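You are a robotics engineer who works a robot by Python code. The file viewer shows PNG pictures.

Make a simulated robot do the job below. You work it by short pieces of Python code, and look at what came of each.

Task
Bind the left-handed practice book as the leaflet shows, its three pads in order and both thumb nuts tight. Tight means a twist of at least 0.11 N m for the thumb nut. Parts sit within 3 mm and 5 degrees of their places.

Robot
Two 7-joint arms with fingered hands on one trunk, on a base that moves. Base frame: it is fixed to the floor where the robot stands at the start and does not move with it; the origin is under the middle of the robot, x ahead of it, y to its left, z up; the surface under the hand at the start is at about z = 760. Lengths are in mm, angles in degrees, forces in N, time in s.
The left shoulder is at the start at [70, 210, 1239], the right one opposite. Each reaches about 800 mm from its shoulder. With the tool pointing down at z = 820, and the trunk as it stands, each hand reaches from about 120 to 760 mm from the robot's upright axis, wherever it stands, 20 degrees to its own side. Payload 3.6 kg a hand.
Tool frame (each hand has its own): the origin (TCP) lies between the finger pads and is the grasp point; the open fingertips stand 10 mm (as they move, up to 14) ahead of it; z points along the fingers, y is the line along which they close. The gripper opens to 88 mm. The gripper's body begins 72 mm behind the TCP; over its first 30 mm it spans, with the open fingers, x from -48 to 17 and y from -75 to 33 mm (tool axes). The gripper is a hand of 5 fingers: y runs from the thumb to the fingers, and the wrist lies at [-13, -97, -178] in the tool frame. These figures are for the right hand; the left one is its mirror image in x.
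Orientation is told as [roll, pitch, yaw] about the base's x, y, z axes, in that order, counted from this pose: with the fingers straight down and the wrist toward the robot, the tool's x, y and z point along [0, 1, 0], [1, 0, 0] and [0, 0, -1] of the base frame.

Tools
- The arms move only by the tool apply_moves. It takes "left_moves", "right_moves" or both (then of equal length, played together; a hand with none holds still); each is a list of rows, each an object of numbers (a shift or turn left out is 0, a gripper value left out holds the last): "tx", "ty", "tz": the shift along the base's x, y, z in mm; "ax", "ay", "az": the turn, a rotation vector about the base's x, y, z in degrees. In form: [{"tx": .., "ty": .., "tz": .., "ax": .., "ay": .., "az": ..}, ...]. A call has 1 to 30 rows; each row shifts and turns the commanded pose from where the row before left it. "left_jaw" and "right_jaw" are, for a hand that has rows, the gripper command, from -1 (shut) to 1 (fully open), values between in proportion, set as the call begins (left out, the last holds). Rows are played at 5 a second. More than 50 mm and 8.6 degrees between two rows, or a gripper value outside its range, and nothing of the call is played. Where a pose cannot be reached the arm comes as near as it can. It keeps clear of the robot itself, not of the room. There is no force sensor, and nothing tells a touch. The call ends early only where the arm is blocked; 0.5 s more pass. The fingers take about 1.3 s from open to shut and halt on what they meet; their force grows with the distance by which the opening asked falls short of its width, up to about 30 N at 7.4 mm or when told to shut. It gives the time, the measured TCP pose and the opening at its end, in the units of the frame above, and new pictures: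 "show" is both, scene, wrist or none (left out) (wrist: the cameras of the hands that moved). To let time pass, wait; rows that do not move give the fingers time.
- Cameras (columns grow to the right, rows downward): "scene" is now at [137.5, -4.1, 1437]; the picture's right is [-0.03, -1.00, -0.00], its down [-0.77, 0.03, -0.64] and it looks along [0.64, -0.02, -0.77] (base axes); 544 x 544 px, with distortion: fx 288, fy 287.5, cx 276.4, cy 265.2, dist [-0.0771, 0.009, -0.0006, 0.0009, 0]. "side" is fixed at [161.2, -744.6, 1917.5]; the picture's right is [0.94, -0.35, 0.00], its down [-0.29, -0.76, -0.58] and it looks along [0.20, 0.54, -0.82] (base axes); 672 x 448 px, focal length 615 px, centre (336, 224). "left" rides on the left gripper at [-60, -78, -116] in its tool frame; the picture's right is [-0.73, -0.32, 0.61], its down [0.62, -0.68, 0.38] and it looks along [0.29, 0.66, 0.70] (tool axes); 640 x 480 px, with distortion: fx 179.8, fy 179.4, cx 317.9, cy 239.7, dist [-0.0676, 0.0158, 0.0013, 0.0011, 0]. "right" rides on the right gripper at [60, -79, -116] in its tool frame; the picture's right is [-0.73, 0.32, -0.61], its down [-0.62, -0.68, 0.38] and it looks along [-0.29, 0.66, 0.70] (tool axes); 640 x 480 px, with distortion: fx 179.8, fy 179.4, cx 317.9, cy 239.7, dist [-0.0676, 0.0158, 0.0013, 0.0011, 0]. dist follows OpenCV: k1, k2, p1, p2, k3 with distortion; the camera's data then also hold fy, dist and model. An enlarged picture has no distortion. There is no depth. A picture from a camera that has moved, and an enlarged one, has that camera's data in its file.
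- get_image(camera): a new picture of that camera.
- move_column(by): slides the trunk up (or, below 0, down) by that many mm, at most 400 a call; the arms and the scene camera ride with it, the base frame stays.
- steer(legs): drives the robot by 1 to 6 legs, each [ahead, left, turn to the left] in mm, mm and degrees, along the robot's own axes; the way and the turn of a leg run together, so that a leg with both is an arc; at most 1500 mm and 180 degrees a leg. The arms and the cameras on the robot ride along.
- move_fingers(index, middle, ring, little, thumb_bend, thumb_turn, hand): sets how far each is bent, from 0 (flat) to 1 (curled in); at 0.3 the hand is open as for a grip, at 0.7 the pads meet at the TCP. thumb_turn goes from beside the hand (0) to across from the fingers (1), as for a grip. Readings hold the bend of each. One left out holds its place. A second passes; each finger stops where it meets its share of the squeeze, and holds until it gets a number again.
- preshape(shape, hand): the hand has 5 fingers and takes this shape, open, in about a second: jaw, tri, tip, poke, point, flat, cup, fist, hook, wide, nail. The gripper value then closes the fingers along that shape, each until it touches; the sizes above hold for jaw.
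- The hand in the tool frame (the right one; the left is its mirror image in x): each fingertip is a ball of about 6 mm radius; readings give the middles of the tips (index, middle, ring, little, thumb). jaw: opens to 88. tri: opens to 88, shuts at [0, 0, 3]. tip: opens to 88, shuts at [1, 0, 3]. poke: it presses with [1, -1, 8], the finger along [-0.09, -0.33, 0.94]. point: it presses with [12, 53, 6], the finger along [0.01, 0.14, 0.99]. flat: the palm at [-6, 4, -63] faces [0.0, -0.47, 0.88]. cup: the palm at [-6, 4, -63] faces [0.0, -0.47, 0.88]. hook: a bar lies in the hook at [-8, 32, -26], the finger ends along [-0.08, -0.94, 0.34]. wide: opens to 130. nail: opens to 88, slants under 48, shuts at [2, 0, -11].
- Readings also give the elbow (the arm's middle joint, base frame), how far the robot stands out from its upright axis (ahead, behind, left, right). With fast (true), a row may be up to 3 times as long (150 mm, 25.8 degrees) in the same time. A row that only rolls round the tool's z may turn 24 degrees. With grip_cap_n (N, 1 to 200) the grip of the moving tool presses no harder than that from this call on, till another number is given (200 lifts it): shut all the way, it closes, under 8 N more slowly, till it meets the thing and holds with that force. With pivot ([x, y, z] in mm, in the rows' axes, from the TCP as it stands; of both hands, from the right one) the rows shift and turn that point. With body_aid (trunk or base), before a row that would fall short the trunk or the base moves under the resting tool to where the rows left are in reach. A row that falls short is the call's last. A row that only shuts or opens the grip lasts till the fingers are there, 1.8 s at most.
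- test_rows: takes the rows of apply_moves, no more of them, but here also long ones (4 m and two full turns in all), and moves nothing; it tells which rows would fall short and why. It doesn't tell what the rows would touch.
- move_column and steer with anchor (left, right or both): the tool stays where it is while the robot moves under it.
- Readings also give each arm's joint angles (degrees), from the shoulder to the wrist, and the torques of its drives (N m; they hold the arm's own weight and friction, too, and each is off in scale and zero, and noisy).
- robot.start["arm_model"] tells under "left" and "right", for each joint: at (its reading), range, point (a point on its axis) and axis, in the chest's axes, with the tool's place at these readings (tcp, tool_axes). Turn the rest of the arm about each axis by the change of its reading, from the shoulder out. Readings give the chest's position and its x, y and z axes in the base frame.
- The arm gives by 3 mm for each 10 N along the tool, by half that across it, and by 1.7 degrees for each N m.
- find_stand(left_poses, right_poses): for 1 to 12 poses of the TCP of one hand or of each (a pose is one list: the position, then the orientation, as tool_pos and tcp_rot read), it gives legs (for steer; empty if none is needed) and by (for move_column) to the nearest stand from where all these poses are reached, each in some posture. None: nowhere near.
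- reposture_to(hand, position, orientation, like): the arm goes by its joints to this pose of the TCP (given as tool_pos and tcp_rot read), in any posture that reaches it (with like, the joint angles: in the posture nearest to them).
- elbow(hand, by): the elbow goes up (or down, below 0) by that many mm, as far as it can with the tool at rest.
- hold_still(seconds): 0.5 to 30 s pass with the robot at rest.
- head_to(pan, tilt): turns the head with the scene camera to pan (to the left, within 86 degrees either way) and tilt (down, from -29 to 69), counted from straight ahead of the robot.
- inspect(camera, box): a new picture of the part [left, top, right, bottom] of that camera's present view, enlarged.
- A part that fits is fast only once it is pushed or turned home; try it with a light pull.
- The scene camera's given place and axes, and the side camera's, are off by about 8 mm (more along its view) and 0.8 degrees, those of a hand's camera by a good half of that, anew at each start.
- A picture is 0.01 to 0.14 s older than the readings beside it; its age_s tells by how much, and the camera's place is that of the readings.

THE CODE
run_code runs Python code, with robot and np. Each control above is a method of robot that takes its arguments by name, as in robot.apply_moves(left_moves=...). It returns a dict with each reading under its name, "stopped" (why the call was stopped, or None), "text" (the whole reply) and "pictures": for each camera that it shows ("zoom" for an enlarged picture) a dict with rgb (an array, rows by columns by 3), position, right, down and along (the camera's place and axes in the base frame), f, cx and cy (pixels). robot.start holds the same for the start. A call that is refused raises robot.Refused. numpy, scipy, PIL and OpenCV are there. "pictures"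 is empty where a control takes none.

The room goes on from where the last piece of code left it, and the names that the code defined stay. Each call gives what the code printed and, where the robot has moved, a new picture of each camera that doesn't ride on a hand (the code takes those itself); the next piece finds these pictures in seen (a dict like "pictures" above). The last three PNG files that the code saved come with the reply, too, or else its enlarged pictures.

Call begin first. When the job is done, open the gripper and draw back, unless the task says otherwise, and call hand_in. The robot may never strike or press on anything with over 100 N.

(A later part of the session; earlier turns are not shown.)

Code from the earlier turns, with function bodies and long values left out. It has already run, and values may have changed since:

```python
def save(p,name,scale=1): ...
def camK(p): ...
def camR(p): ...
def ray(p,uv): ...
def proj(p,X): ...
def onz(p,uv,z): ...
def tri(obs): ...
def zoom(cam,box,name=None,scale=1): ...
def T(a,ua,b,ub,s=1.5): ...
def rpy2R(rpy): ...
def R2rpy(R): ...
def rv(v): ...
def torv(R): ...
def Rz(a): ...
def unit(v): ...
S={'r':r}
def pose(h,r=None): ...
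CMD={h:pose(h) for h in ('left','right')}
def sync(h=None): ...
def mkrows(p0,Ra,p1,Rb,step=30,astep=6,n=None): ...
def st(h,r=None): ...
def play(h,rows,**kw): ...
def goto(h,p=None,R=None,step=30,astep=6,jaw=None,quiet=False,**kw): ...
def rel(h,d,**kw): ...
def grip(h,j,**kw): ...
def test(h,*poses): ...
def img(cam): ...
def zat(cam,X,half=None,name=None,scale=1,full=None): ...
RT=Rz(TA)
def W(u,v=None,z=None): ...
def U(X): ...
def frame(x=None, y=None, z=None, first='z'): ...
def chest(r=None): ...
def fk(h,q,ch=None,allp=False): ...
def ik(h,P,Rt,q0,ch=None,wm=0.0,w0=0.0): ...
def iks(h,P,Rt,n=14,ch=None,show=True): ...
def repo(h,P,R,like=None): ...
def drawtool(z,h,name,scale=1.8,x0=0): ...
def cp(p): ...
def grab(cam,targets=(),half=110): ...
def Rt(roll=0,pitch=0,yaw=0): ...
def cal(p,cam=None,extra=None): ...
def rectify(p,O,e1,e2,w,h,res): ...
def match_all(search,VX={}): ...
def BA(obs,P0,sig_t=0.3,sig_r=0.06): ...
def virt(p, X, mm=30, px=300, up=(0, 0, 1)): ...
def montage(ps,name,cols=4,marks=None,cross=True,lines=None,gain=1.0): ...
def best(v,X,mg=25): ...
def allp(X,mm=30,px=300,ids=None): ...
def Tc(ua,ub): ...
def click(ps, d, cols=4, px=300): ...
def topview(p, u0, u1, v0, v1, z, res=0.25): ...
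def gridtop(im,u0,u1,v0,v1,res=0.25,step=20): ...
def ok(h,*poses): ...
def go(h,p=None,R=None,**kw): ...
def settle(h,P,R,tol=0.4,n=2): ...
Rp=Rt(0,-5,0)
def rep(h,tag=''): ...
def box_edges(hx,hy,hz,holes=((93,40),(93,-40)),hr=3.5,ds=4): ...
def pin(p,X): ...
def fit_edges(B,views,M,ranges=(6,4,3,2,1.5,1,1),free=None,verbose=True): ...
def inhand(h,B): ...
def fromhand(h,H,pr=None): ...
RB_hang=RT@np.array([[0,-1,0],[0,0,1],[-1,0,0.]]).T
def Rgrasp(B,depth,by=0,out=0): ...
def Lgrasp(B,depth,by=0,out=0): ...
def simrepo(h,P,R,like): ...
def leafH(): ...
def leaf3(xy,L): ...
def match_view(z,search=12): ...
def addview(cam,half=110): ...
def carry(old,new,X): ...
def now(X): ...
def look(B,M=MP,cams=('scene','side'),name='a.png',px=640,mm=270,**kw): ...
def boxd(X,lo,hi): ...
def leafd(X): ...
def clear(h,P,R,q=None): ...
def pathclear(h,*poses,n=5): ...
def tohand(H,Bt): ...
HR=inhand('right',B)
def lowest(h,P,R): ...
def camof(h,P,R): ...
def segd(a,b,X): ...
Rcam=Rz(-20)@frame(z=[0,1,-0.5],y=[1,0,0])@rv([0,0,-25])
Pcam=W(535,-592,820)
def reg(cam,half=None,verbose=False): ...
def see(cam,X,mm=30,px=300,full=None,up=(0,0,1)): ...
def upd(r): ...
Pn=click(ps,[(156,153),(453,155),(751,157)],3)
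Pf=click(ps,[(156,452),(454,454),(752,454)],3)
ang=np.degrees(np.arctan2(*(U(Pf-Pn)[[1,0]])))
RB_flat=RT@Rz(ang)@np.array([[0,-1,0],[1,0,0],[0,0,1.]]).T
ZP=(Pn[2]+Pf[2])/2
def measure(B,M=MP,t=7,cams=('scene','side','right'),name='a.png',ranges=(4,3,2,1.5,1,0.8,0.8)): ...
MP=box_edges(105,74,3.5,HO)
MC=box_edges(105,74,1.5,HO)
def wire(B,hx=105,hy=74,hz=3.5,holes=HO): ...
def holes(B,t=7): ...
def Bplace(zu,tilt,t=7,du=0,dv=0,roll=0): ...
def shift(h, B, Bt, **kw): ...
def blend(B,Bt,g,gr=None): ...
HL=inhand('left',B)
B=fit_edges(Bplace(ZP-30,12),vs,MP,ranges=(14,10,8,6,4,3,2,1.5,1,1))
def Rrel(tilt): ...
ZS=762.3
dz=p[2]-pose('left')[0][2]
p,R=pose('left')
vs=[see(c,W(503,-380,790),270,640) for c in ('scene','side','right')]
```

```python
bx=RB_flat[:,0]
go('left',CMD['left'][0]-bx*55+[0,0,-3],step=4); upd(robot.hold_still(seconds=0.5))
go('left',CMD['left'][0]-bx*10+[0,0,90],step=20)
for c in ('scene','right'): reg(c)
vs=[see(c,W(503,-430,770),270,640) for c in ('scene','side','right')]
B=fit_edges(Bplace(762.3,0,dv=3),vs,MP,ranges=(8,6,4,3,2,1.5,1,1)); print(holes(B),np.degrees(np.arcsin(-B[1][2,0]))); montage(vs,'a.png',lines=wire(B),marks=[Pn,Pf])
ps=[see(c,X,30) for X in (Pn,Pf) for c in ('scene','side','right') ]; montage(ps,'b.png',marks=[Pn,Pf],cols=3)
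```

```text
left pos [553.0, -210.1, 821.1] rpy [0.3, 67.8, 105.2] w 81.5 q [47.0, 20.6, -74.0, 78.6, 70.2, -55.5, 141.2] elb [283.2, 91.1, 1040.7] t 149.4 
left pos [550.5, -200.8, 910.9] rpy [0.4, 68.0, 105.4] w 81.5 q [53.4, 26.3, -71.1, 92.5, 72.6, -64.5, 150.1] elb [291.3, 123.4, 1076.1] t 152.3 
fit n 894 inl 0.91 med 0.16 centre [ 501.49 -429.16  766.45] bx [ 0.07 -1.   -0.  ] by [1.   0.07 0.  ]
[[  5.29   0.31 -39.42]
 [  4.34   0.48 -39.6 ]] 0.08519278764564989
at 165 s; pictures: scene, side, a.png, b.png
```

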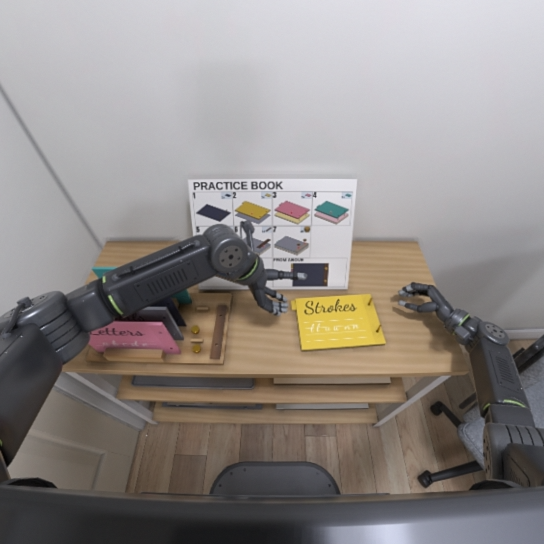

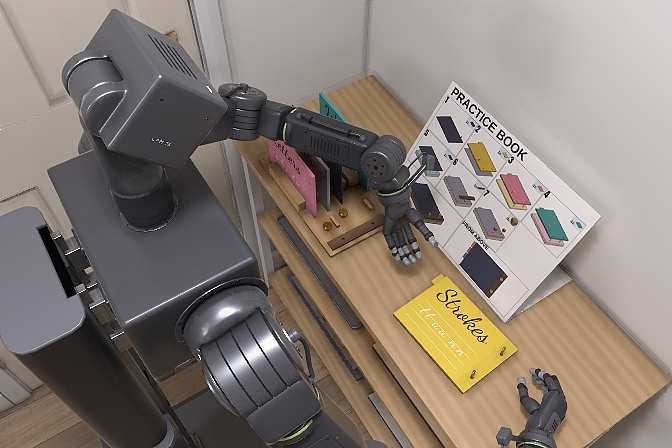

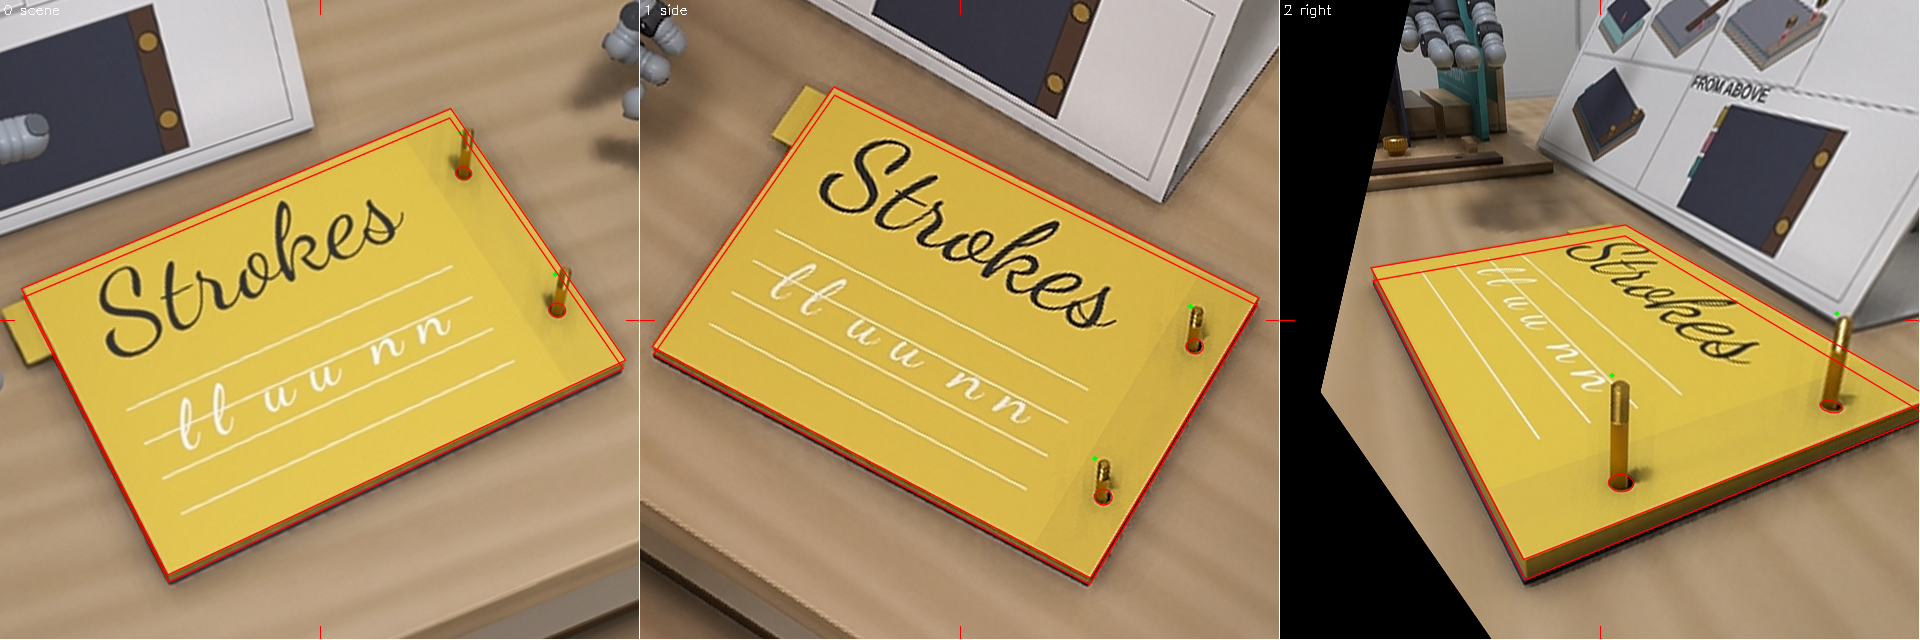

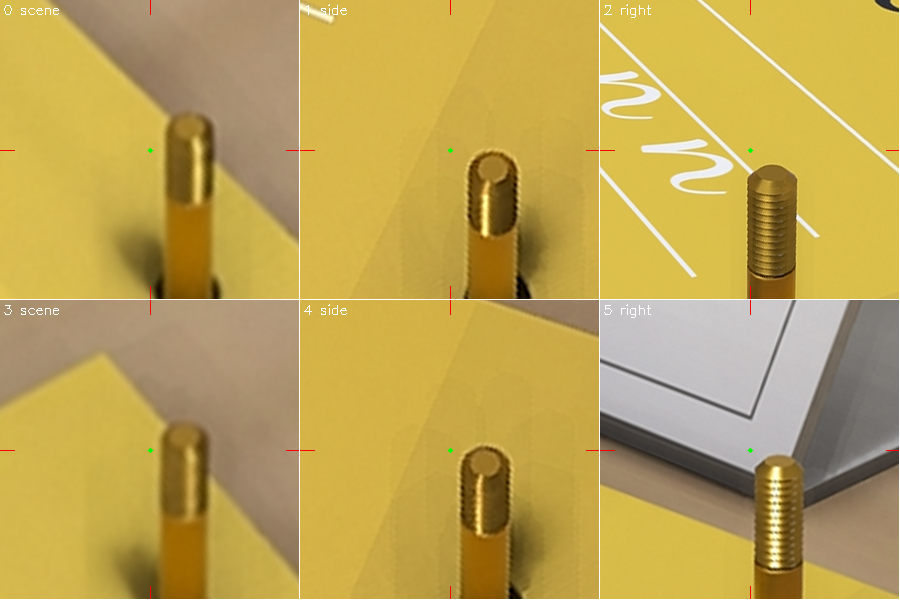

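```python
def setposts(a,b):
    global Pn,Pf,ang,RB_flat,ZP
    Pn,Pf=a,b; ang=np.degrees(np.arctan2(*(U(Pf-Pn)[[1,0]]))); RB_flat=RT@Rz(ang)@np.array([[0,-1,0],[1,0,0],[0,0,1.]]).T; ZP=(Pn[2]+Pf[2])/2; print('ang',ang,'ZP',ZP,'d',np.linalg.norm(a-b))
setposts(click(ps,[(188,127),(493,167),(772,172)],3),click(ps,[(184,437),(485,462),(779,461)],3))
def hover_rack(u):
    c=U(now(W(u,66,918.3)))
    go('left',W(490,-200,1010),Rt(-40,-5,0),step=35,astep=8)
    upd(robot.preshape(shape='tri',hand='left')); grip('left',-0.62)
    T=[(W(c[0]-0.5,c[1],1000),Rp),(W(c[0]-0.5,c[1],c[2]+15),Rp)]
    pathclear('left',*T); ok('left',*T)
    go('left',*T[0],step=35,astep=8); go('left',*T[1],step=15); rep('left')
    p,R=pose('left'); montage([see(k,W(c),110,500) for k in ('scene','side','left')],'a.png',marks=[p+R@t for t in S['r']['left_fingertips']]+[W(c)])
    return c
cR=hover_rack(411)
```

```text
[ 467.53 -523.55  802.25] err [0.22 0.18 0.04]
[ 547.11 -518.07  802.36] err [0.27 0.21 0.09]
ang 3.934160113373324 ZP 802.3033071829343 d 79.7723816733697
left pos [519.8, -97.3, 1008.8] rpy [-39.8, -4.9, 11.6] w 81.5 q [62.6, 55.3, -81.1, 125.3, 30.3, -42.8, 99.6] elb [209.3, 231.6, 1149.4] t 170.4 
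left width 14.4 bend [0.62, 0.63, 0.95, 0.96, 0.64, 1.0] tips [[-7.1, 14.5, 3.0], [7.5, 14.0, 2.2], [20.8, -6.1, -46.3], [31.4, -6.8, -51.8], [-0.3, -14.2, 2.2]]
left clear {'rack': (36, 7), 'wall': (32, 'fa1.0')} q [ 59.  89. -90. 133.  24. -46.  73.]
left pos [390.2, 146.3, 997.9] rpy [0.1, -4.7, 11.7] w 14.4 q [67.2, 94.3, -84.8, 138.0, 40.7, -51.2, 62.1] elb [27.6, 266.1, 1241.4] t 176.6 
left pos [390.3, 146.2, 931.4] rpy [0.0, -5.2, 11.6] w 14.4 q [59.5, 89.5, -91.2, 132.7, 23.0, -45.4, 73.3] elb [46.9, 268.2, 1223.9] t 178.1 
 meas [411.73  64.73 931.4 ] cmd [411.61  65.84 933.04] d [ 0.12 -1.1  -1.64] rot [-0.  -0.2  0. ] q [59.5, 89.5, -91.2, 132.7, 23.0, -45.4, 73.3] 178.1
at 178 s; pictures: scene, side, a.png
```

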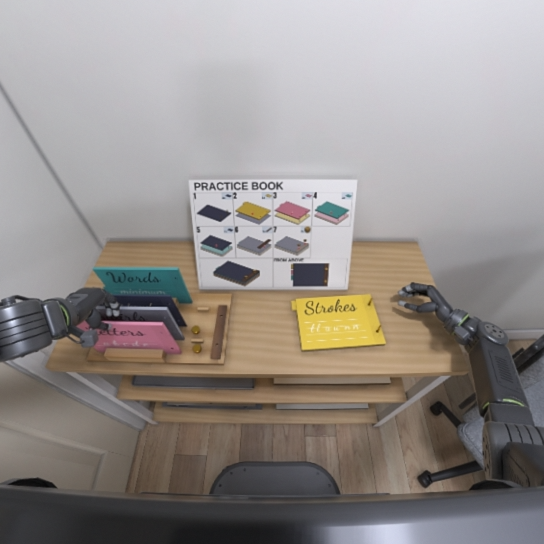

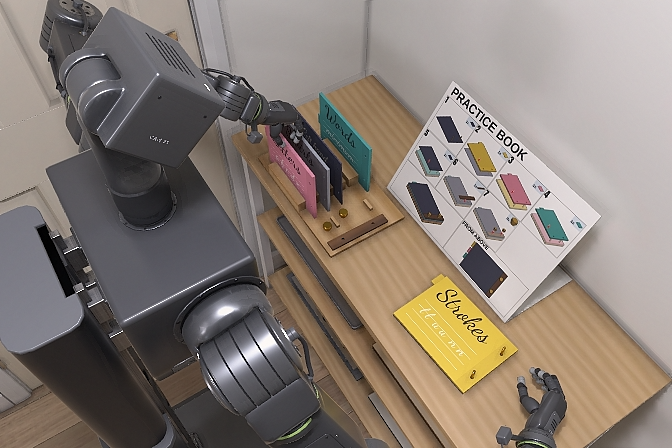

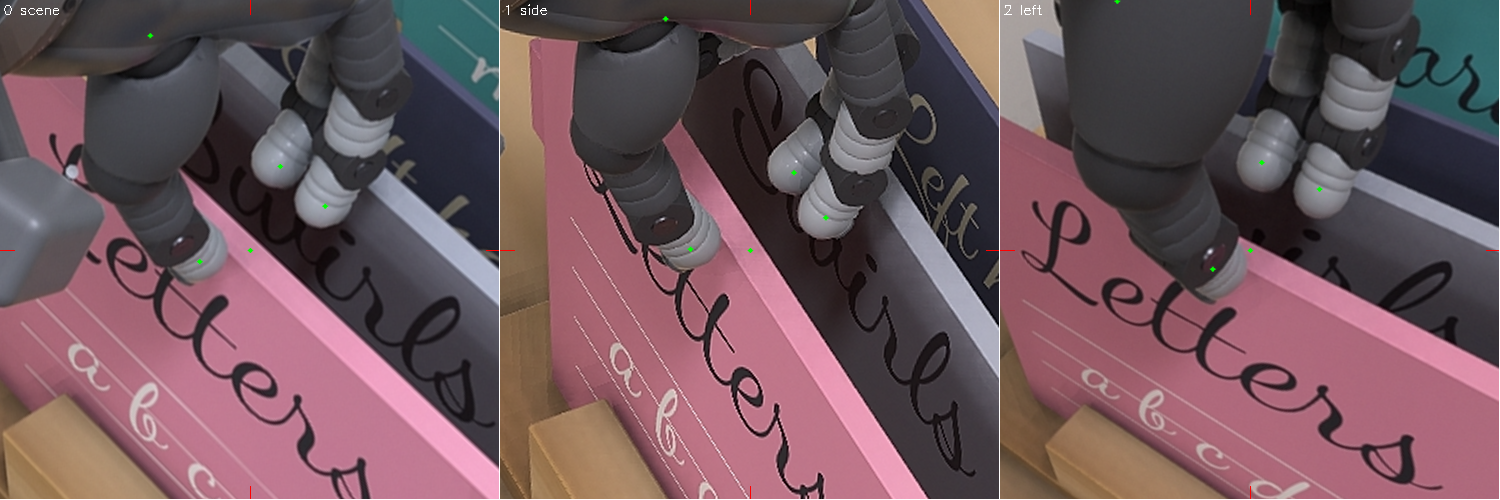

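```python
def pick_rack(c,t=7):
    global B,HL
    go('left',W(c[0]-0.5,c[1]+0.5,c[2]-6),Rp,step=6,quiet=True); rep('left')
    grip('left',-1)
    B=(W(c[0],c[1],c[2]-74),RB_hang); HL=inhand('left',B)
    go('left',CMD['left'][0]+[0,0,45],step=6,quiet=True); print(S['r']['left_fingertips'])
pick_rack(cR)
p=U(CMD['left'][0])
T=[(W(p[0],p[1]-40,1010),Rp),(W(p[0],-160,1090),Rp),(W(490,-335,1095),Rp)]
ok('left',*T)
for x in T: go('left',*x,step=20)
B=look(fromhand('left',HL),ranges=(10,8,6,4,3,2,1.5,1,1)); HL=inhand('left',B); print(HL[0])
```

```text
meas [412.85  66.24 910.8 ] cmd [411.61  66.34 912.04] d [ 1.25 -0.1  -1.24] rot [ 0.  -0.2 -0. ] q [57.1, 87.5, -92.6, 130.3, 18.0, -44.1, 76.9] 179.3
left width 0.2 bend [0.68, 0.69, 0.99, 1.0, 0.7, 1.0] tips [[-8.1, 7.1, 4.1], [8.3, 8.4, 2.8], [21.3, -6.2, -51.2], [30.4, -5.3, -55.8], [0.2, -6.0, 1.5]]
[[-8.2, 6.9, 3.4], [6.7, 8.2, 3.2], [20.4, -3.6, -54.9], [30.5, -3.4, -59.1], [0.2, -6.0, 1.5]]
left hand would fall short: row 3, 4, 5, 6 (row 3: joint 4 at its end (1 is at the shoulder); short by 25.0 mm and 0.0 degrees; another posture of the arm reaches the last pose; with body_aid the robot looks for a place from which the rows are in reach)
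Traceback (most recent call last):
  File "code55", line 11, in <module>
    ok('left',*T)
    ~~^^^^^^^^^^^
  File "code21", line 15, in ok
    if 'short' in t: print(t); raise RuntimeError('unreachable')
                               ^^^^^^^^^^^^^^^^^^^^^^^^^^^^^^^^^
RuntimeError: unreachable
at 183 s; pictures: scene, side
```

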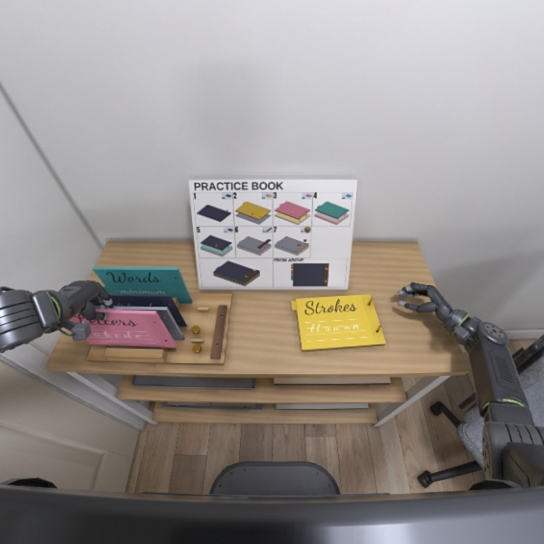

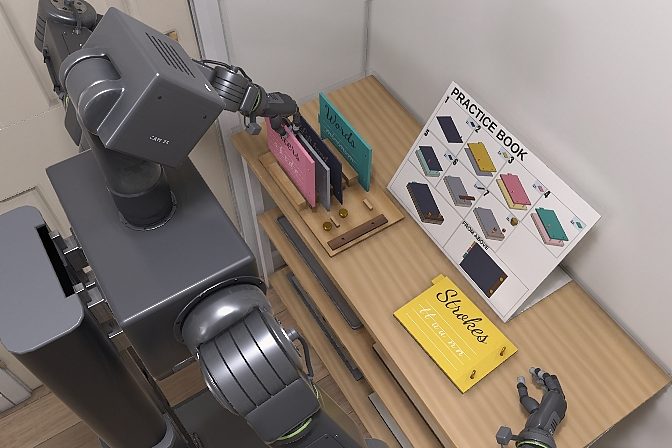

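```python
def to_handover():
    global B,HL
    p=U(CMD['left'][0])
    T=[(W(p[0],p[1],1088),Rp),(W(max(p[0],490),p[1],1095),Rp),(W(490,-335,1095),Rp)]
    ok('left',*T)
    go('left',*T[0],step=15,quiet=True); go('left',*T[1],step=20,quiet=True); go('left',*T[2],step=25)
to_handover()
B=look(fromhand('left',HL),ranges=(10,8,6,4,3,2,1.5,1,1)); HL=inhand('left',B); print(HL[0])
```

```text
left pos [549.6, -229.8, 1094.2] rpy [0.0, -5.2, 11.6] w 0.2 q [119.1, 4.5, -113.2, 106.3, 69.6, -71.2, 107.8] elb [351.8, 19.1, 1378.3] t 191.7 
fit n 516 inl 0.85 med 0.15 centre [ 491.86 -334.33 1027.  ] bx [-0.03 -1.   -0.01] by [ 0.01 -0.01  1.  ]
[ 1.29 -6.39 66.89]
at 192 s; pictures: scene, side, a.png
```

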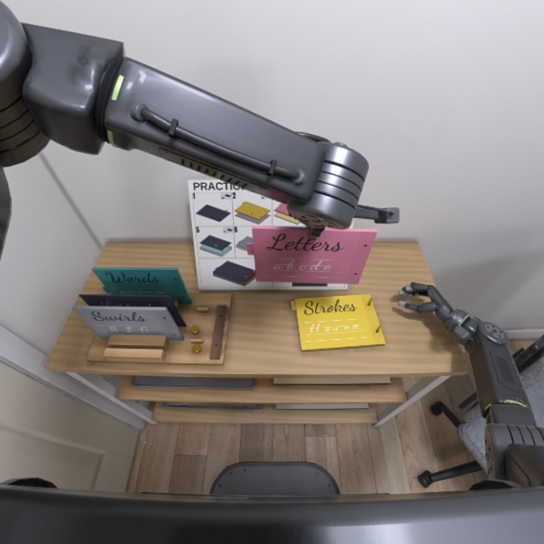

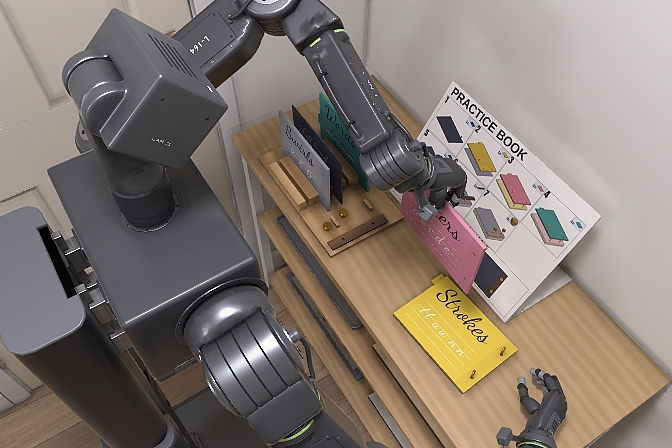

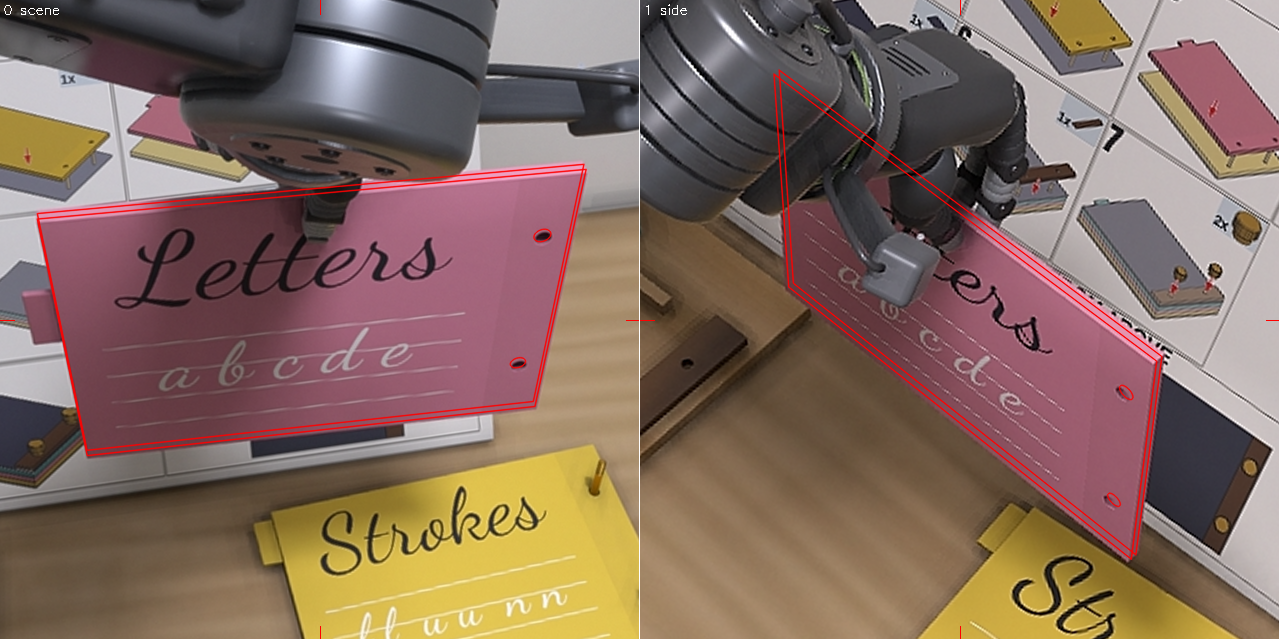

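```python
TH=[7]
def look(B,cams=('scene','side'),name='a.png',px=640,mm=270,ranges=(8,6,4,3,2,1.5,1,1)):
    vs=[see(c,B[0],mm,px) for c in cams]; B=fit_edges(B,vs,MP if TH[0]==7 else MC,ranges=ranges)
    if name: montage(vs,name,lines=wire(B,hz=TH[0]/2),cols=3 if len(vs)!=4 else 2)
    return B
def right_take():
    global B,HR
    p,R=CMD['right']
    T=[(p+[0,0,120],R),Rgrasp(B,52,out=130)]
    ok('right',*T); go('right',*T[0],quiet=True); go('right',*T[1],jaw=-0.1,quiet=True)
    B=look(B,name=None)
    go('right',*Rgrasp(B,52,out=70),quiet=True); go('right',*Rgrasp(B,52),step=12); rep('right')
    B=look(B,cams=('scene','side','right'),name='a.png'); H=inhand('right',B); print(H[0])
    assert abs(H[0][1])<5 and abs(H[0][2]-53)<5
    grip('right',-1); upd(robot.hold_still(seconds=0.5))
    grip('left',-0.4)
    go('left',CMD['left'][0]+[0,0,40],step=15,quiet=True)
    B=look(B,name='b.png'); HR=inhand('right',B); print(HR)
right_take()
```

```text
fit n 516 inl 0.86 med 0.13 centre [ 492.18 -335.11 1027.27] bx [-0.07 -1.    0.01] by [-0.01  0.01  1.  ]
right pos [556.6, -281.3, 1026.3] rpy [89.7, -0.9, 7.8] w 37.6 q [-0.1, 38.5, -13.4, 111.1, 111.7, -26.7, 17.0] elb [234.0, -623.5, 994.9] t 197.9 
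 meas [ 488.67 -387.47 1026.3 ] cmd [ 488.51 -387.98 1027.54] d [ 0.16  0.51 -1.24] rot [-0.02 -0.14  0.16] q [-0.1, 38.5, -13.4, 111.1, 111.7, -26.7, 17.0] 197.9
fit n 680 inl 0.73 med 0.21 centre [ 492.55 -335.13 1026.65] bx [-0.07 -1.    0.01] by [-0.01  0.01  1.  ]
[ 0.61  0.41 52.49]
right width 0.0 bend [0.69, 0.69, 0.69, 0.7, 0.7, 1.0] tips [[3.5, 6.6, 2.2], [-9.3, 7.2, 3.1], [-23.3, 6.7, -0.2], [-37.1, 6.0, -9.7], [-0.1, -5.5, 2.9]]
left width 27.4 bend [0.57, 0.57, 0.95, 0.97, 0.57, 1.0] tips [[-6.6, 19.8, 2.9], [6.6, 20.8, 3.7], [21.3, -5.4, -46.6], [29.9, -6.7, -52.4], [0.1, -20.3, 3.3]]
fit n 333 inl 0.51 med 0.39 centre [ 490.95 -335.04 1031.7 ] bx [-0.01 -1.    0.06] by [0.05 0.06 1.  ]
(array([ 6.18, -1.47, 52.66]), array([[ 0.05,  1.  ,  0.06],
       [ 0.06,  0.06, -1.  ],
       [-1.  ,  0.05, -0.06]]))
at 204 s; pictures: scene, side, a.png, b.png
```

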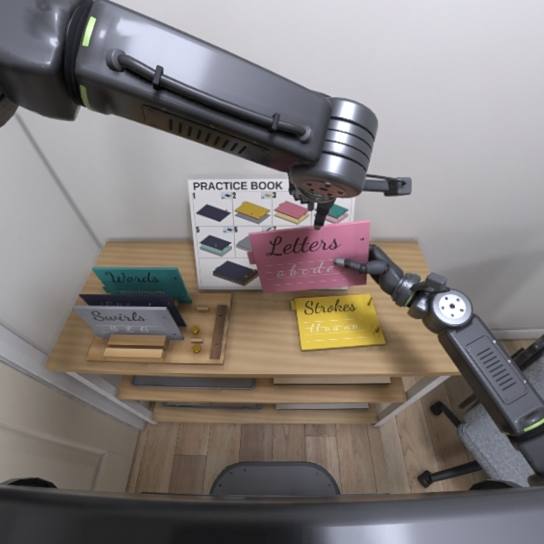

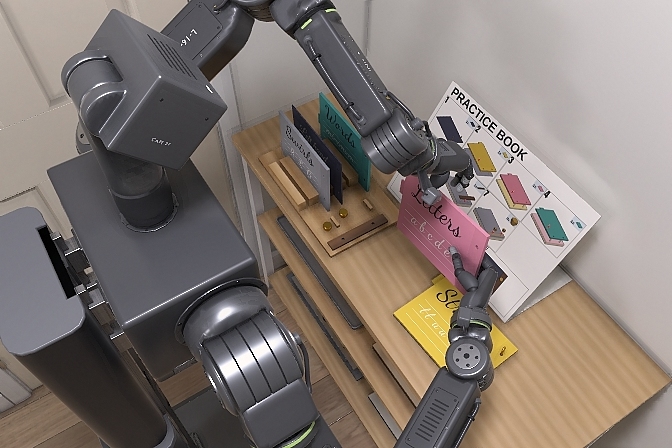

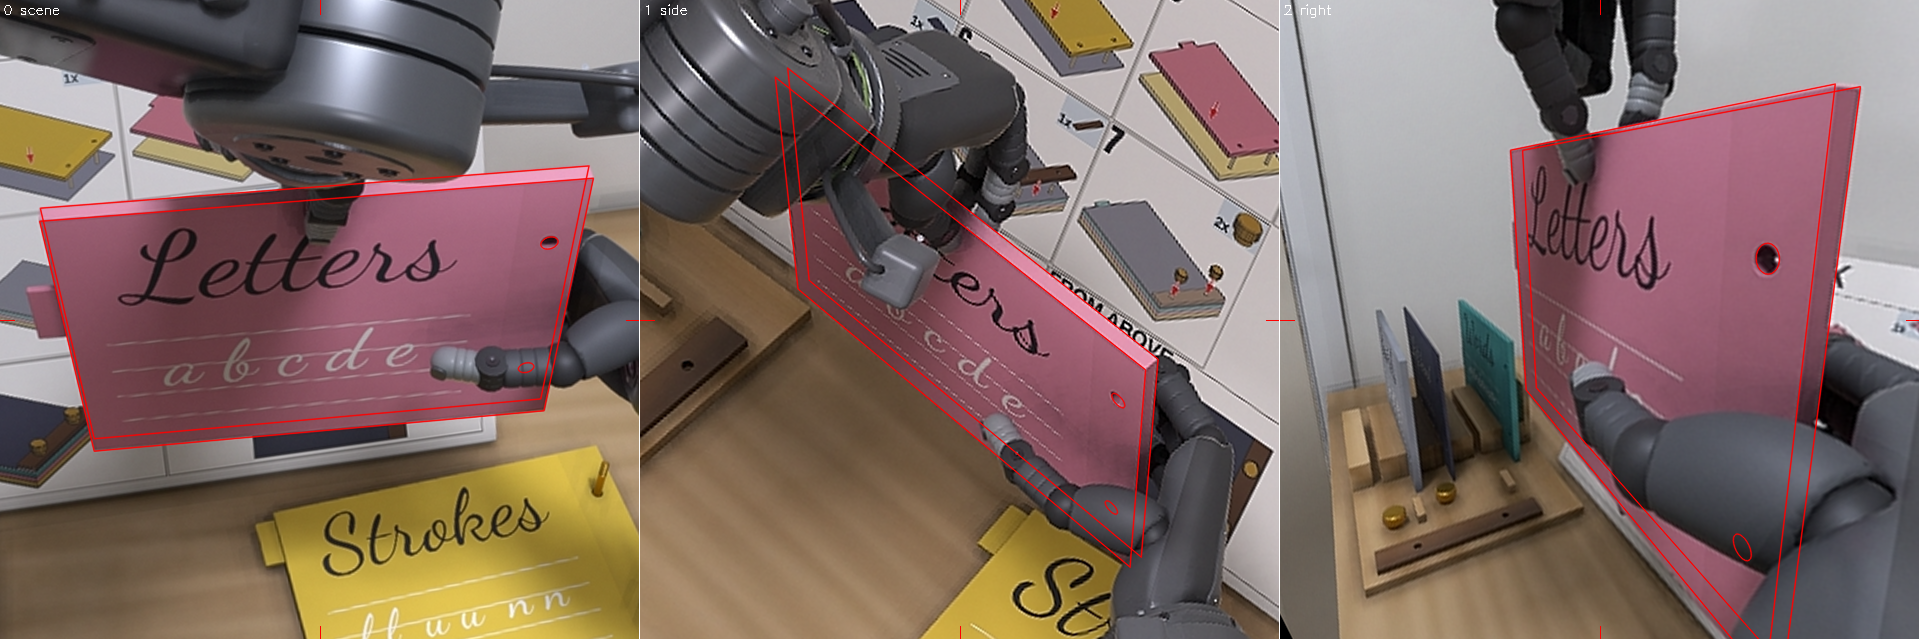

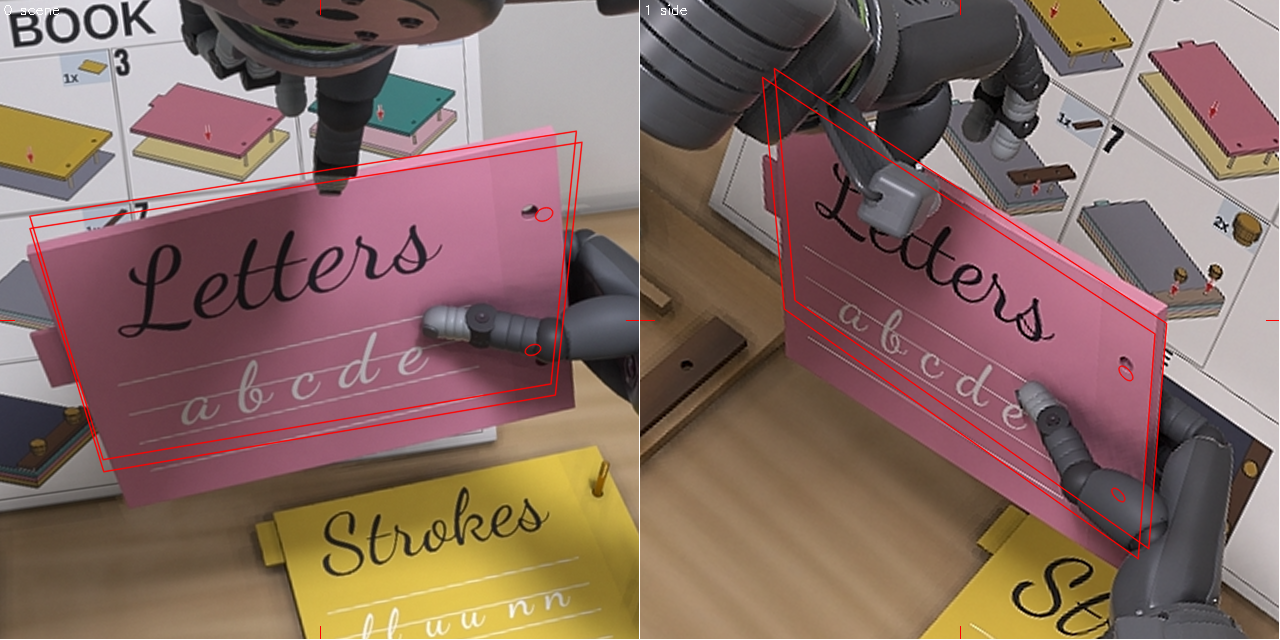

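```python
import io, contextlib
def fitq(B,vs,ranges):
    s=io.StringIO()
    with contextlib.redirect_stdout(s): B=fit_edges(B,vs,MP if TH[0]==7 else MC,ranges=ranges)
    w=s.getvalue().split(); return B,int(w[2])*float(w[4]),s.getvalue()
def look2(B,piv,starts,cams=('scene','side'),name='a.png'):
    vs=[see(c,B[0],290,640) for c in cams]; out=[]
    for w in starts:
        dR=rv(B[1]@np.array(w,float)); out.append(fitq((piv+dR@(B[0]-piv),dR@B[1]),vs,(10,8,6,4,3,2,1.5,1)))
    B=max(out,key=lambda o:o[1])[0]; B,sc,tx=fitq(B,vs,(3,2,1.5,1,1)); print([round(o[1]) for o in out],tx.strip())
    if name: montage(vs,name,lines=wire(B,hz=TH[0]/2),cols=3)
    return B
B=look2(B,pose('right')[0],[(-a,0,b) for a in (0,5) for b in (0,5,10)]); HR=inhand('right',B); print(HR)
```

```text
[246, 232, 229, 200, 417, 417] fit n 496 inl 0.84 med 0.14 centre [ 490.98 -335.92 1020.3 ] bx [-0.01 -0.99  0.15] by [0.17 0.14 0.97]
(array([-5.23, -1.56, 51.88]), array([[ 0.14,  0.97,  0.19],
       [ 0.06,  0.18, -0.98],
       [-0.99,  0.15, -0.03]]))
at 204 s; pictures: a.png
```

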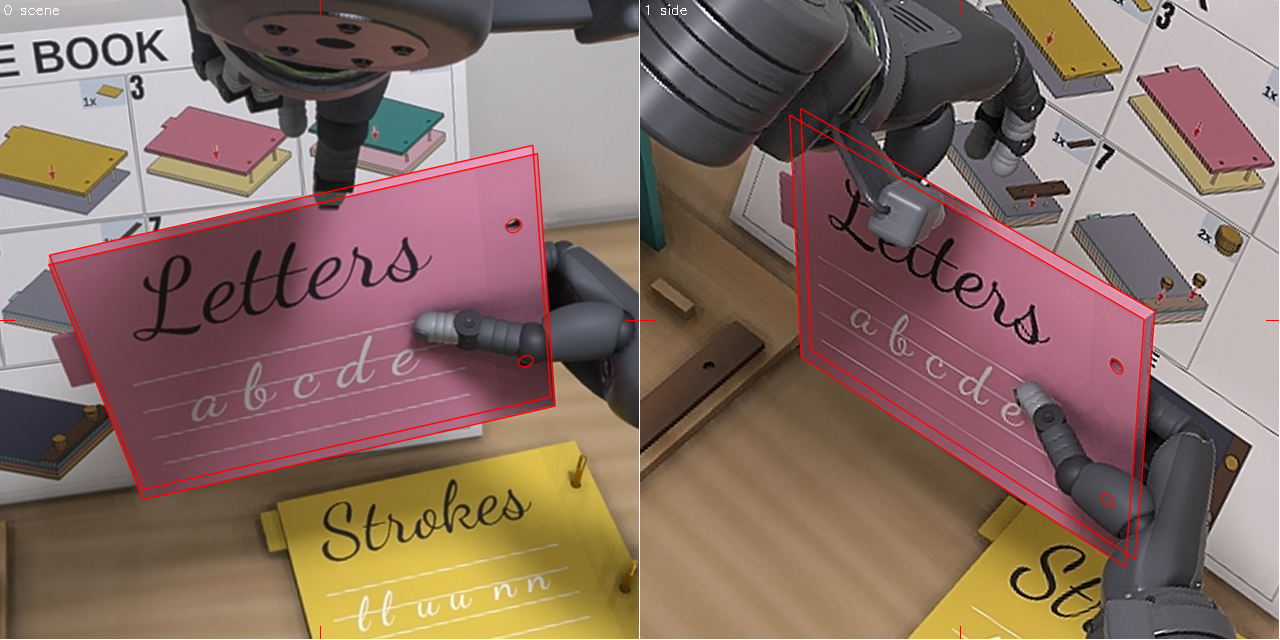

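```python
def left_approach(depth,by=6):
    global B,HR
    Bh=(W(490,-335,1030),RB_hang); Pl,Rl=Lgrasp(Bh,depth,out=100)
    go('left',W(495,-150,1160),rv(torv(Rl@CMD['left'][1].T)*0.5)@CMD['left'][1],step=35,astep=8,quiet=True)
    upd(robot.preshape(shape='jaw',hand='left')); grip('left',-0.1)
    go('right',*tohand(HR,Bh),step=12,astep=3,quiet=True)
    B=look2(fromhand('right',HR),pose('right')[0],[(0,0,0),(0,0,4)],name=None); HR=inhand('right',B)
    T=Lgrasp(B,depth,by,out=90); assert pathclear('left',T)>10
    go('left',*T,step=30,astep=8,quiet=True)
    B=look(B,name=None); HR=inhand('right',B)
    go('left',*Lgrasp(B,depth,by,out=75),quiet=True); go('left',*Lgrasp(B,depth,by),step=12); rep('left')
    B=look(B,cams=('scene','side','left')); print(inhand('left',B)[0])
left_approach(46)
```

```text
left width 39.4 bend [0.52, 0.52, 0.52, 0.52, 0.51, 1.0] tips [[-4.6, 24.7, 4.1], [9.1, 25.3, 3.7], [23.7, 26.2, 0.2], [34.7, 27.7, -9.8], [-0.6, -25.7, 1.5]]
[458, 458] fit n 521 inl 0.88 med 0.11 centre [ 492.84 -333.5  1025.36] bx [-0.06 -1.    0.06] by [-0.03  0.07  1.  ]
left clear {'rack': (23, 0), 'wall': (68, 'fa1.0')} q [ 48.  55. -82. 102.  46.  26. 104.]
fit n 529 inl 0.87 med 0.13 centre [ 493.56 -334.54 1023.76] bx [-0.06 -0.99  0.08] by [-0.04  0.08  1.  ]
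left pos [542.4, -170.1, 1024.2] rpy [-94.2, -2.4, 8.4] w 39.5 q [32.6, 39.8, -61.9, 103.3, 31.0, 9.0, 106.5] elb [191.6, 166.8, 1037.6] t 215.9 
 meas [ 497.12 -275.69 1024.2 ] cmd [ 497.02 -275.36 1025.22] d [ 0.1  -0.33 -1.02] rot [0.2  0.   0.21] q [32.6, 39.8, -61.9, 103.3, 31.0, 9.0, 106.5] 215.9
fit n 715 inl 0.73 med 0.18 centre [ 494.23 -335.03 1024.73] bx [-0.09 -0.99  0.07] by [-0.05  0.08  1.  ]
[ 3.84  0.45 59.29]
at 216 s; pictures: scene, side, a.png
```

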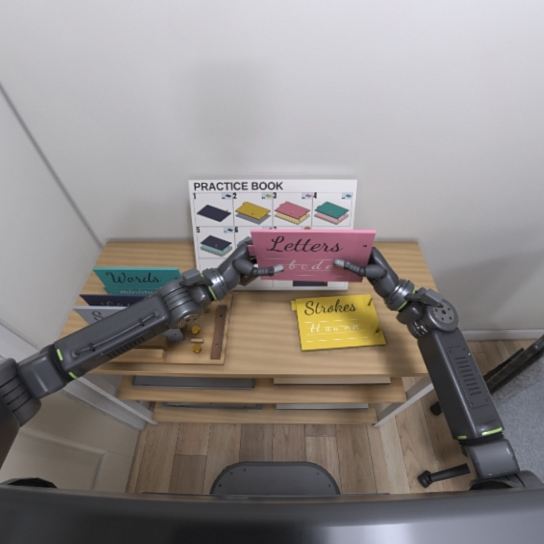

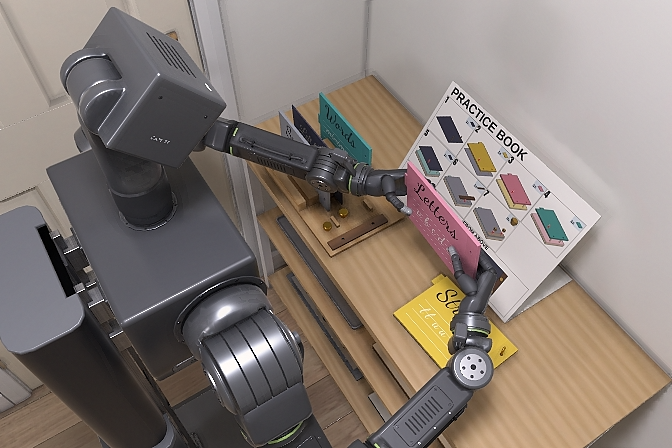

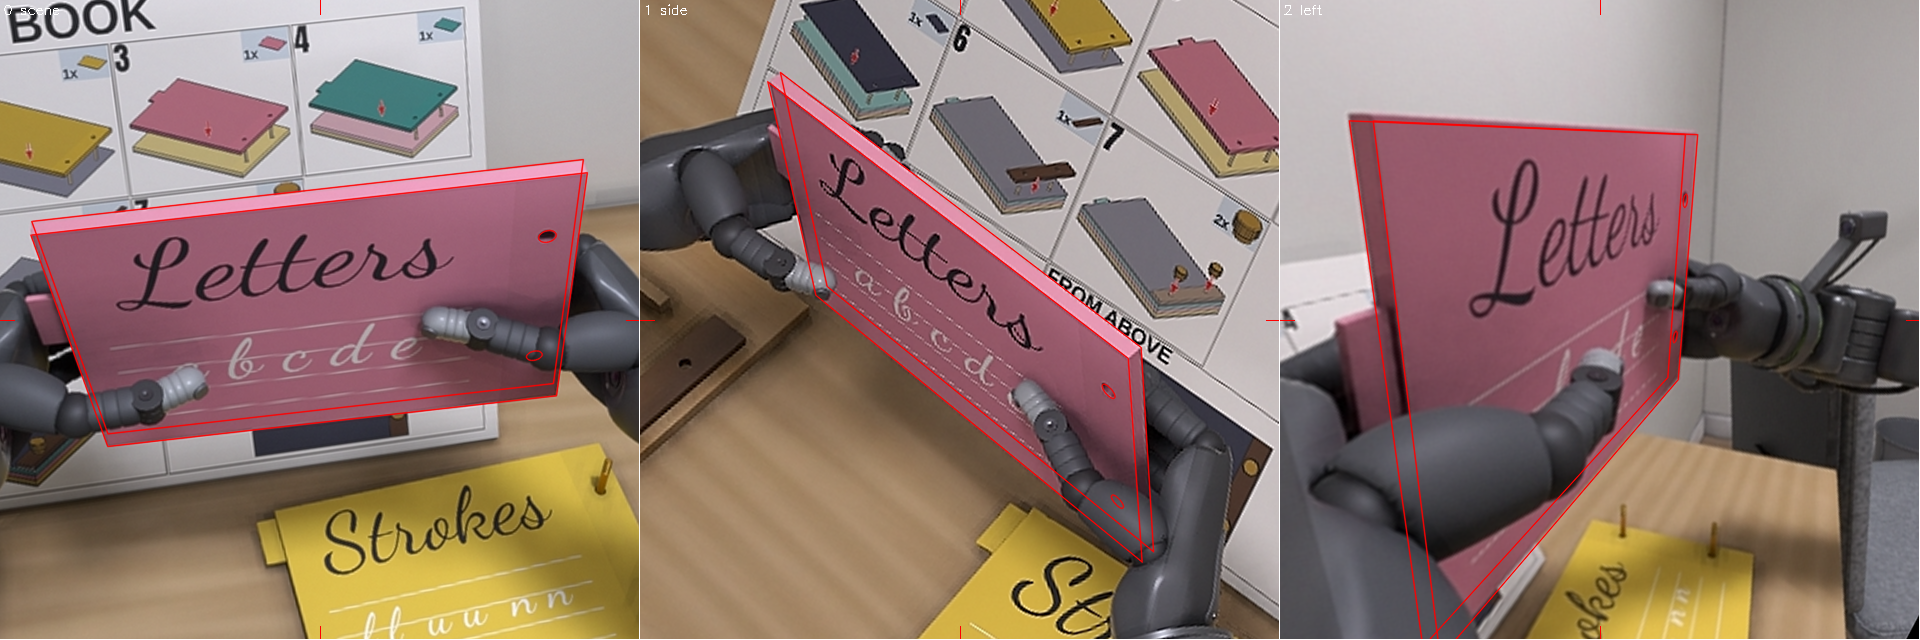

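```python
def left_take():
    global B,HL
    HL=inhand('left',B)
    grip('left',-1); upd(robot.hold_still(seconds=0.5))
    grip('right',-0.1)
    p,R=CMD['right']; go('right',p-R[:,2]*110,step=40,quiet=True)
    go('left',W(500,-300,1000),Lgrasp((B[0],RB_flat),50)[1],step=20,astep=8)
    p,R=CMD['right']; go('right',W(520,-600,950),Rcam,jaw=-0.7,step=35,astep=8,quiet=True); go('right',Pcam+W(0,-5,0),Rcam,step=25)
    B=look2(fromhand('left',HL),pose('left')[0],[(-a,b,-c) for a in (0,8) for b in (3,9) for c in (2,8)]); HL=inhand('left',B); print(HL,S['r']['left_fingertips'])
left_take()
for tilt in (7,9,11): print(tilt,lowest('left',*tohand(HL,Bplace(ZP-11,tilt))))
```

```text
left width 0.0 bend [0.69, 0.71, 0.71, 0.72, 0.66, 1.0] tips [[-5.0, 2.8, 4.0], [7.4, 3.2, 1.9], [24.1, 1.4, 0.3], [35.6, 0.2, -9.7], [-1.8, -10.6, 2.1]]
right width 39.4 bend [0.51, 0.52, 0.53, 0.52, 0.54, 1.0] tips [[5.3, 25.5, 3.4], [-8.9, 24.4, 2.8], [-22.7, 24.9, -0.3], [-35.5, 27.3, -9.6], [-0.4, -27.7, 3.1]]
left pos [551.7, -194.5, 999.1] rpy [-9.7, 89.6, 95.4] w 0.0 q [54.7, 35.8, -68.8, 99.4, 92.9, -48.7, 139.8] elb [267.5, 164.4, 1093.8] t 225.1 
right pos [644.3, -475.8, 818.5] rpy [61.1, -22.1, 3.4] w 12.1 q [12.1, 26.4, 10.6, 50.1, 116.8, -61.7, -54.0] elb [283.1, -568.3, 978.8] t 230.1 
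[513, 513, 513, 513, 513, 513, 513, 513] fit n 564 inl 0.90 med 0.14 centre [ 496.17 -359.02  996.69] bx [-0.02 -0.99 -0.1 ] by [ 1.   -0.01 -0.08]
(array([ 8.65,  1.9 , 57.47]), array([[ 0.08, -0.99, -0.07],
       [ 0.09,  0.08, -0.99],
       [ 0.99,  0.07,  0.1 ]])) [[-4.5, 3.6, 4.3], [8.9, 3.3, 3.5], [22.6, 1.5, -0.5], [36.0, 0.3, -10.7], [-0.3, -9.7, 2.1]]
7 [(3, array([ 495., -296.,  772.])), (4, array([ 457., -305.,  775.])), (7, array([ 492., -345.,  764.])), (8, array([ 504., -340.,  773.])), (9, array([ 477., -344.,  767.])), (10, array([ 463., -338.,  772.]))]
9 [(3, array([ 495., -296.,  780.])), (4, array([ 457., -305.,  782.])), (7, array([ 492., -344.,  770.])), (8, array([ 504., -340.,  780.])), (9, array([ 477., -344.,  773.])), (10, array([ 463., -338.,  778.]))]
11 [(3, array([ 495., -296.,  788.])), (4, array([ 457., -305.,  790.])), (7, array([ 492., -344.,  776.])), (8, array([ 504., -340.,  786.])), (9, array([ 477., -343.,  779.])), (10, array([ 463., -338.,  785.]))]
at 230 s; pictures: scene, side, a.png
```

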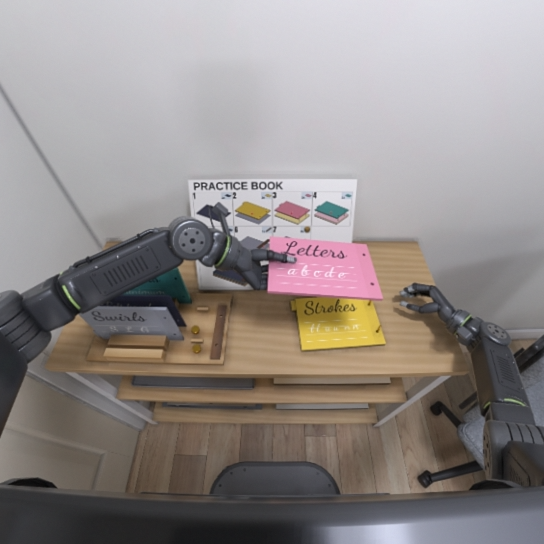

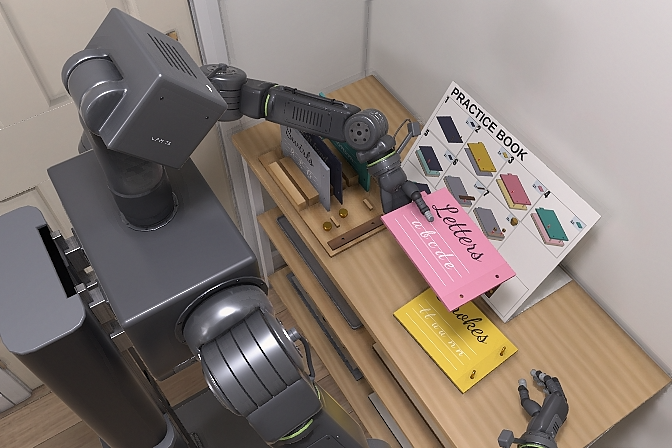

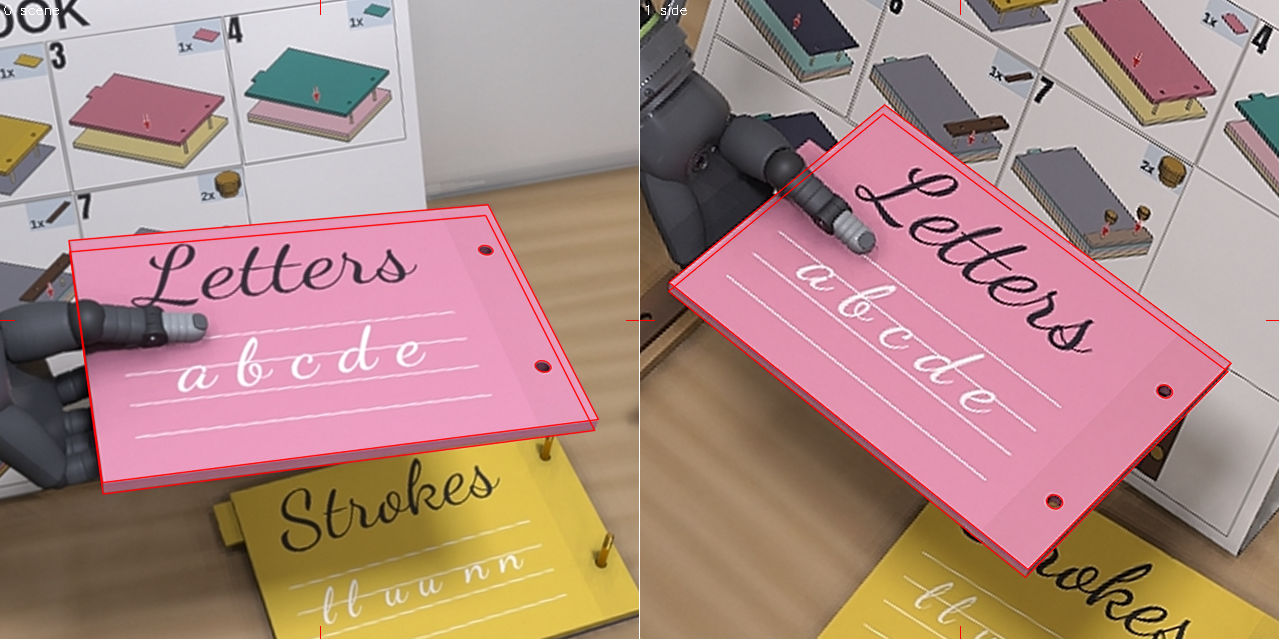

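```python
def meas(B,**kw): return measure(B,M=MP if TH[0]==7 else MC,t=TH[0],**kw)
def align(tilt,n=7):
    global B,HL
    t=TH[0]; dv=-0.5*t*np.tan(np.radians(tilt))*0.8
    T1=tohand(HL,Bplace(ZP+70,tilt,t)); T2=tohand(HL,Bplace(ZP+15,tilt,t))
    assert pathclear('left',T1,T2)>10; ok('left',T1,T2)
    go('left',*T1,step=25,quiet=True); B=look(fromhand('left',HL),name=None); HL=inhand('left',B)
    B=shift('left',B,Bplace(ZP+16,tilt,t,dv=dv),step=12); upd(robot.hold_still(seconds=0.5)); B=meas(B,name=None)
    B=shift('left',B,blend(B,Bplace(ZP+7,tilt,t,dv=dv),0.9,0.6),step=3); upd(robot.hold_still(seconds=0.5)); B=meas(B)
    for k in range(n):
        hh=holes(B,t)
        if np.abs(hh[:,0]-dv).max()<0.65 and np.abs(hh[:,1]).max()<0.6 and hh[:,2].max()<6 and abs(hh[0,2]-hh[1,2])<1.5: print('aligned'); break
        B=shift('left',B,blend(B,Bplace(ZP+3.5,tilt,t,dv=dv),0.6,0.4),step=1.5); upd(robot.hold_still(seconds=0.5))
        B=meas(B,ranges=(3,2,1.5,1,0.8,0.8))
    HL=inhand('left',B); rep('left')
align(8)
```

```text
left clear {'table': (33, 7), 'rack': (35, 'fa0.5')} q [ 42.  18. -74.  76.  78. -34. 132.]
fit n 556 inl 0.92 med 0.12 centre [ 501.89 -430.36  888.4 ] bx [ 0.06 -0.99 -0.14] by [ 1.    0.06 -0.  ]
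fit n 1277 inl 0.86 med 0.14 centre [ 499.7  -430.29  833.85] bx [ 0.07 -0.99 -0.15] by [1.   0.07 0.  ]
holes near/far (right,far,up): [[0.23, -1.03, 14.39], [-0.15, -0.81, 14.46]] tilt 8.5
fit n 1284 inl 0.87 med 0.14 centre [ 501.31 -429.15  827.21] bx [ 0.07 -0.99 -0.14] by [1.   0.07 0.  ]
holes near/far (right,far,up): [[-0.8, 0.5, 8.13], [-1.07, 0.73, 8.09]] tilt 8.3
fit n 1290 inl 0.87 med 0.14 centre [ 501.76 -429.59  824.27] bx [ 0.07 -0.99 -0.15] by [1.   0.07 0.  ]
holes near/far (right,far,up): [[-0.4, 0.81, 5.04], [-0.57, 1.04, 5.04]] tilt 8.4
fit n 1278 inl 0.87 med 0.15 centre [ 500.1  -429.47  823.38] bx [ 0.06 -0.99 -0.14] by [1.   0.06 0.  ]
holes near/far (right,far,up): [[-0.98, -1.79, 4.62], [-0.32, -1.56, 4.52]] tilt 8.1
fit n 1283 inl 0.87 med 0.15 centre [ 500.29 -429.32  822.07] bx [ 0.06 -0.99 -0.14] by [1.   0.06 0.  ]
holes near/far (right,far,up): [[-1.12, -1.59, 3.27], [-0.45, -1.37, 3.24]] tilt 8.1
fit n 1292 inl 0.87 med 0.14 centre [ 501.25 -429.79  822.94] bx [ 0.07 -0.99 -0.14] by [ 1.    0.07 -0.  ]
holes near/far (right,far,up): [[-0.16, 0.1, 4.59], [-0.19, 0.33, 4.44]] tilt 7.9
aligned
 meas [ 500.89 -370.69  825.7 ] cmd [ 501.8  -371.3   826.91] d [-0.91  0.61 -1.21] rot [ 0.06  0.28 -0.05] q [41.8, 17.8, -75.5, 73.9, 82.1, -31.0, 128.2] 241.0
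at 241 s; pictures: scene, side, a.png
```

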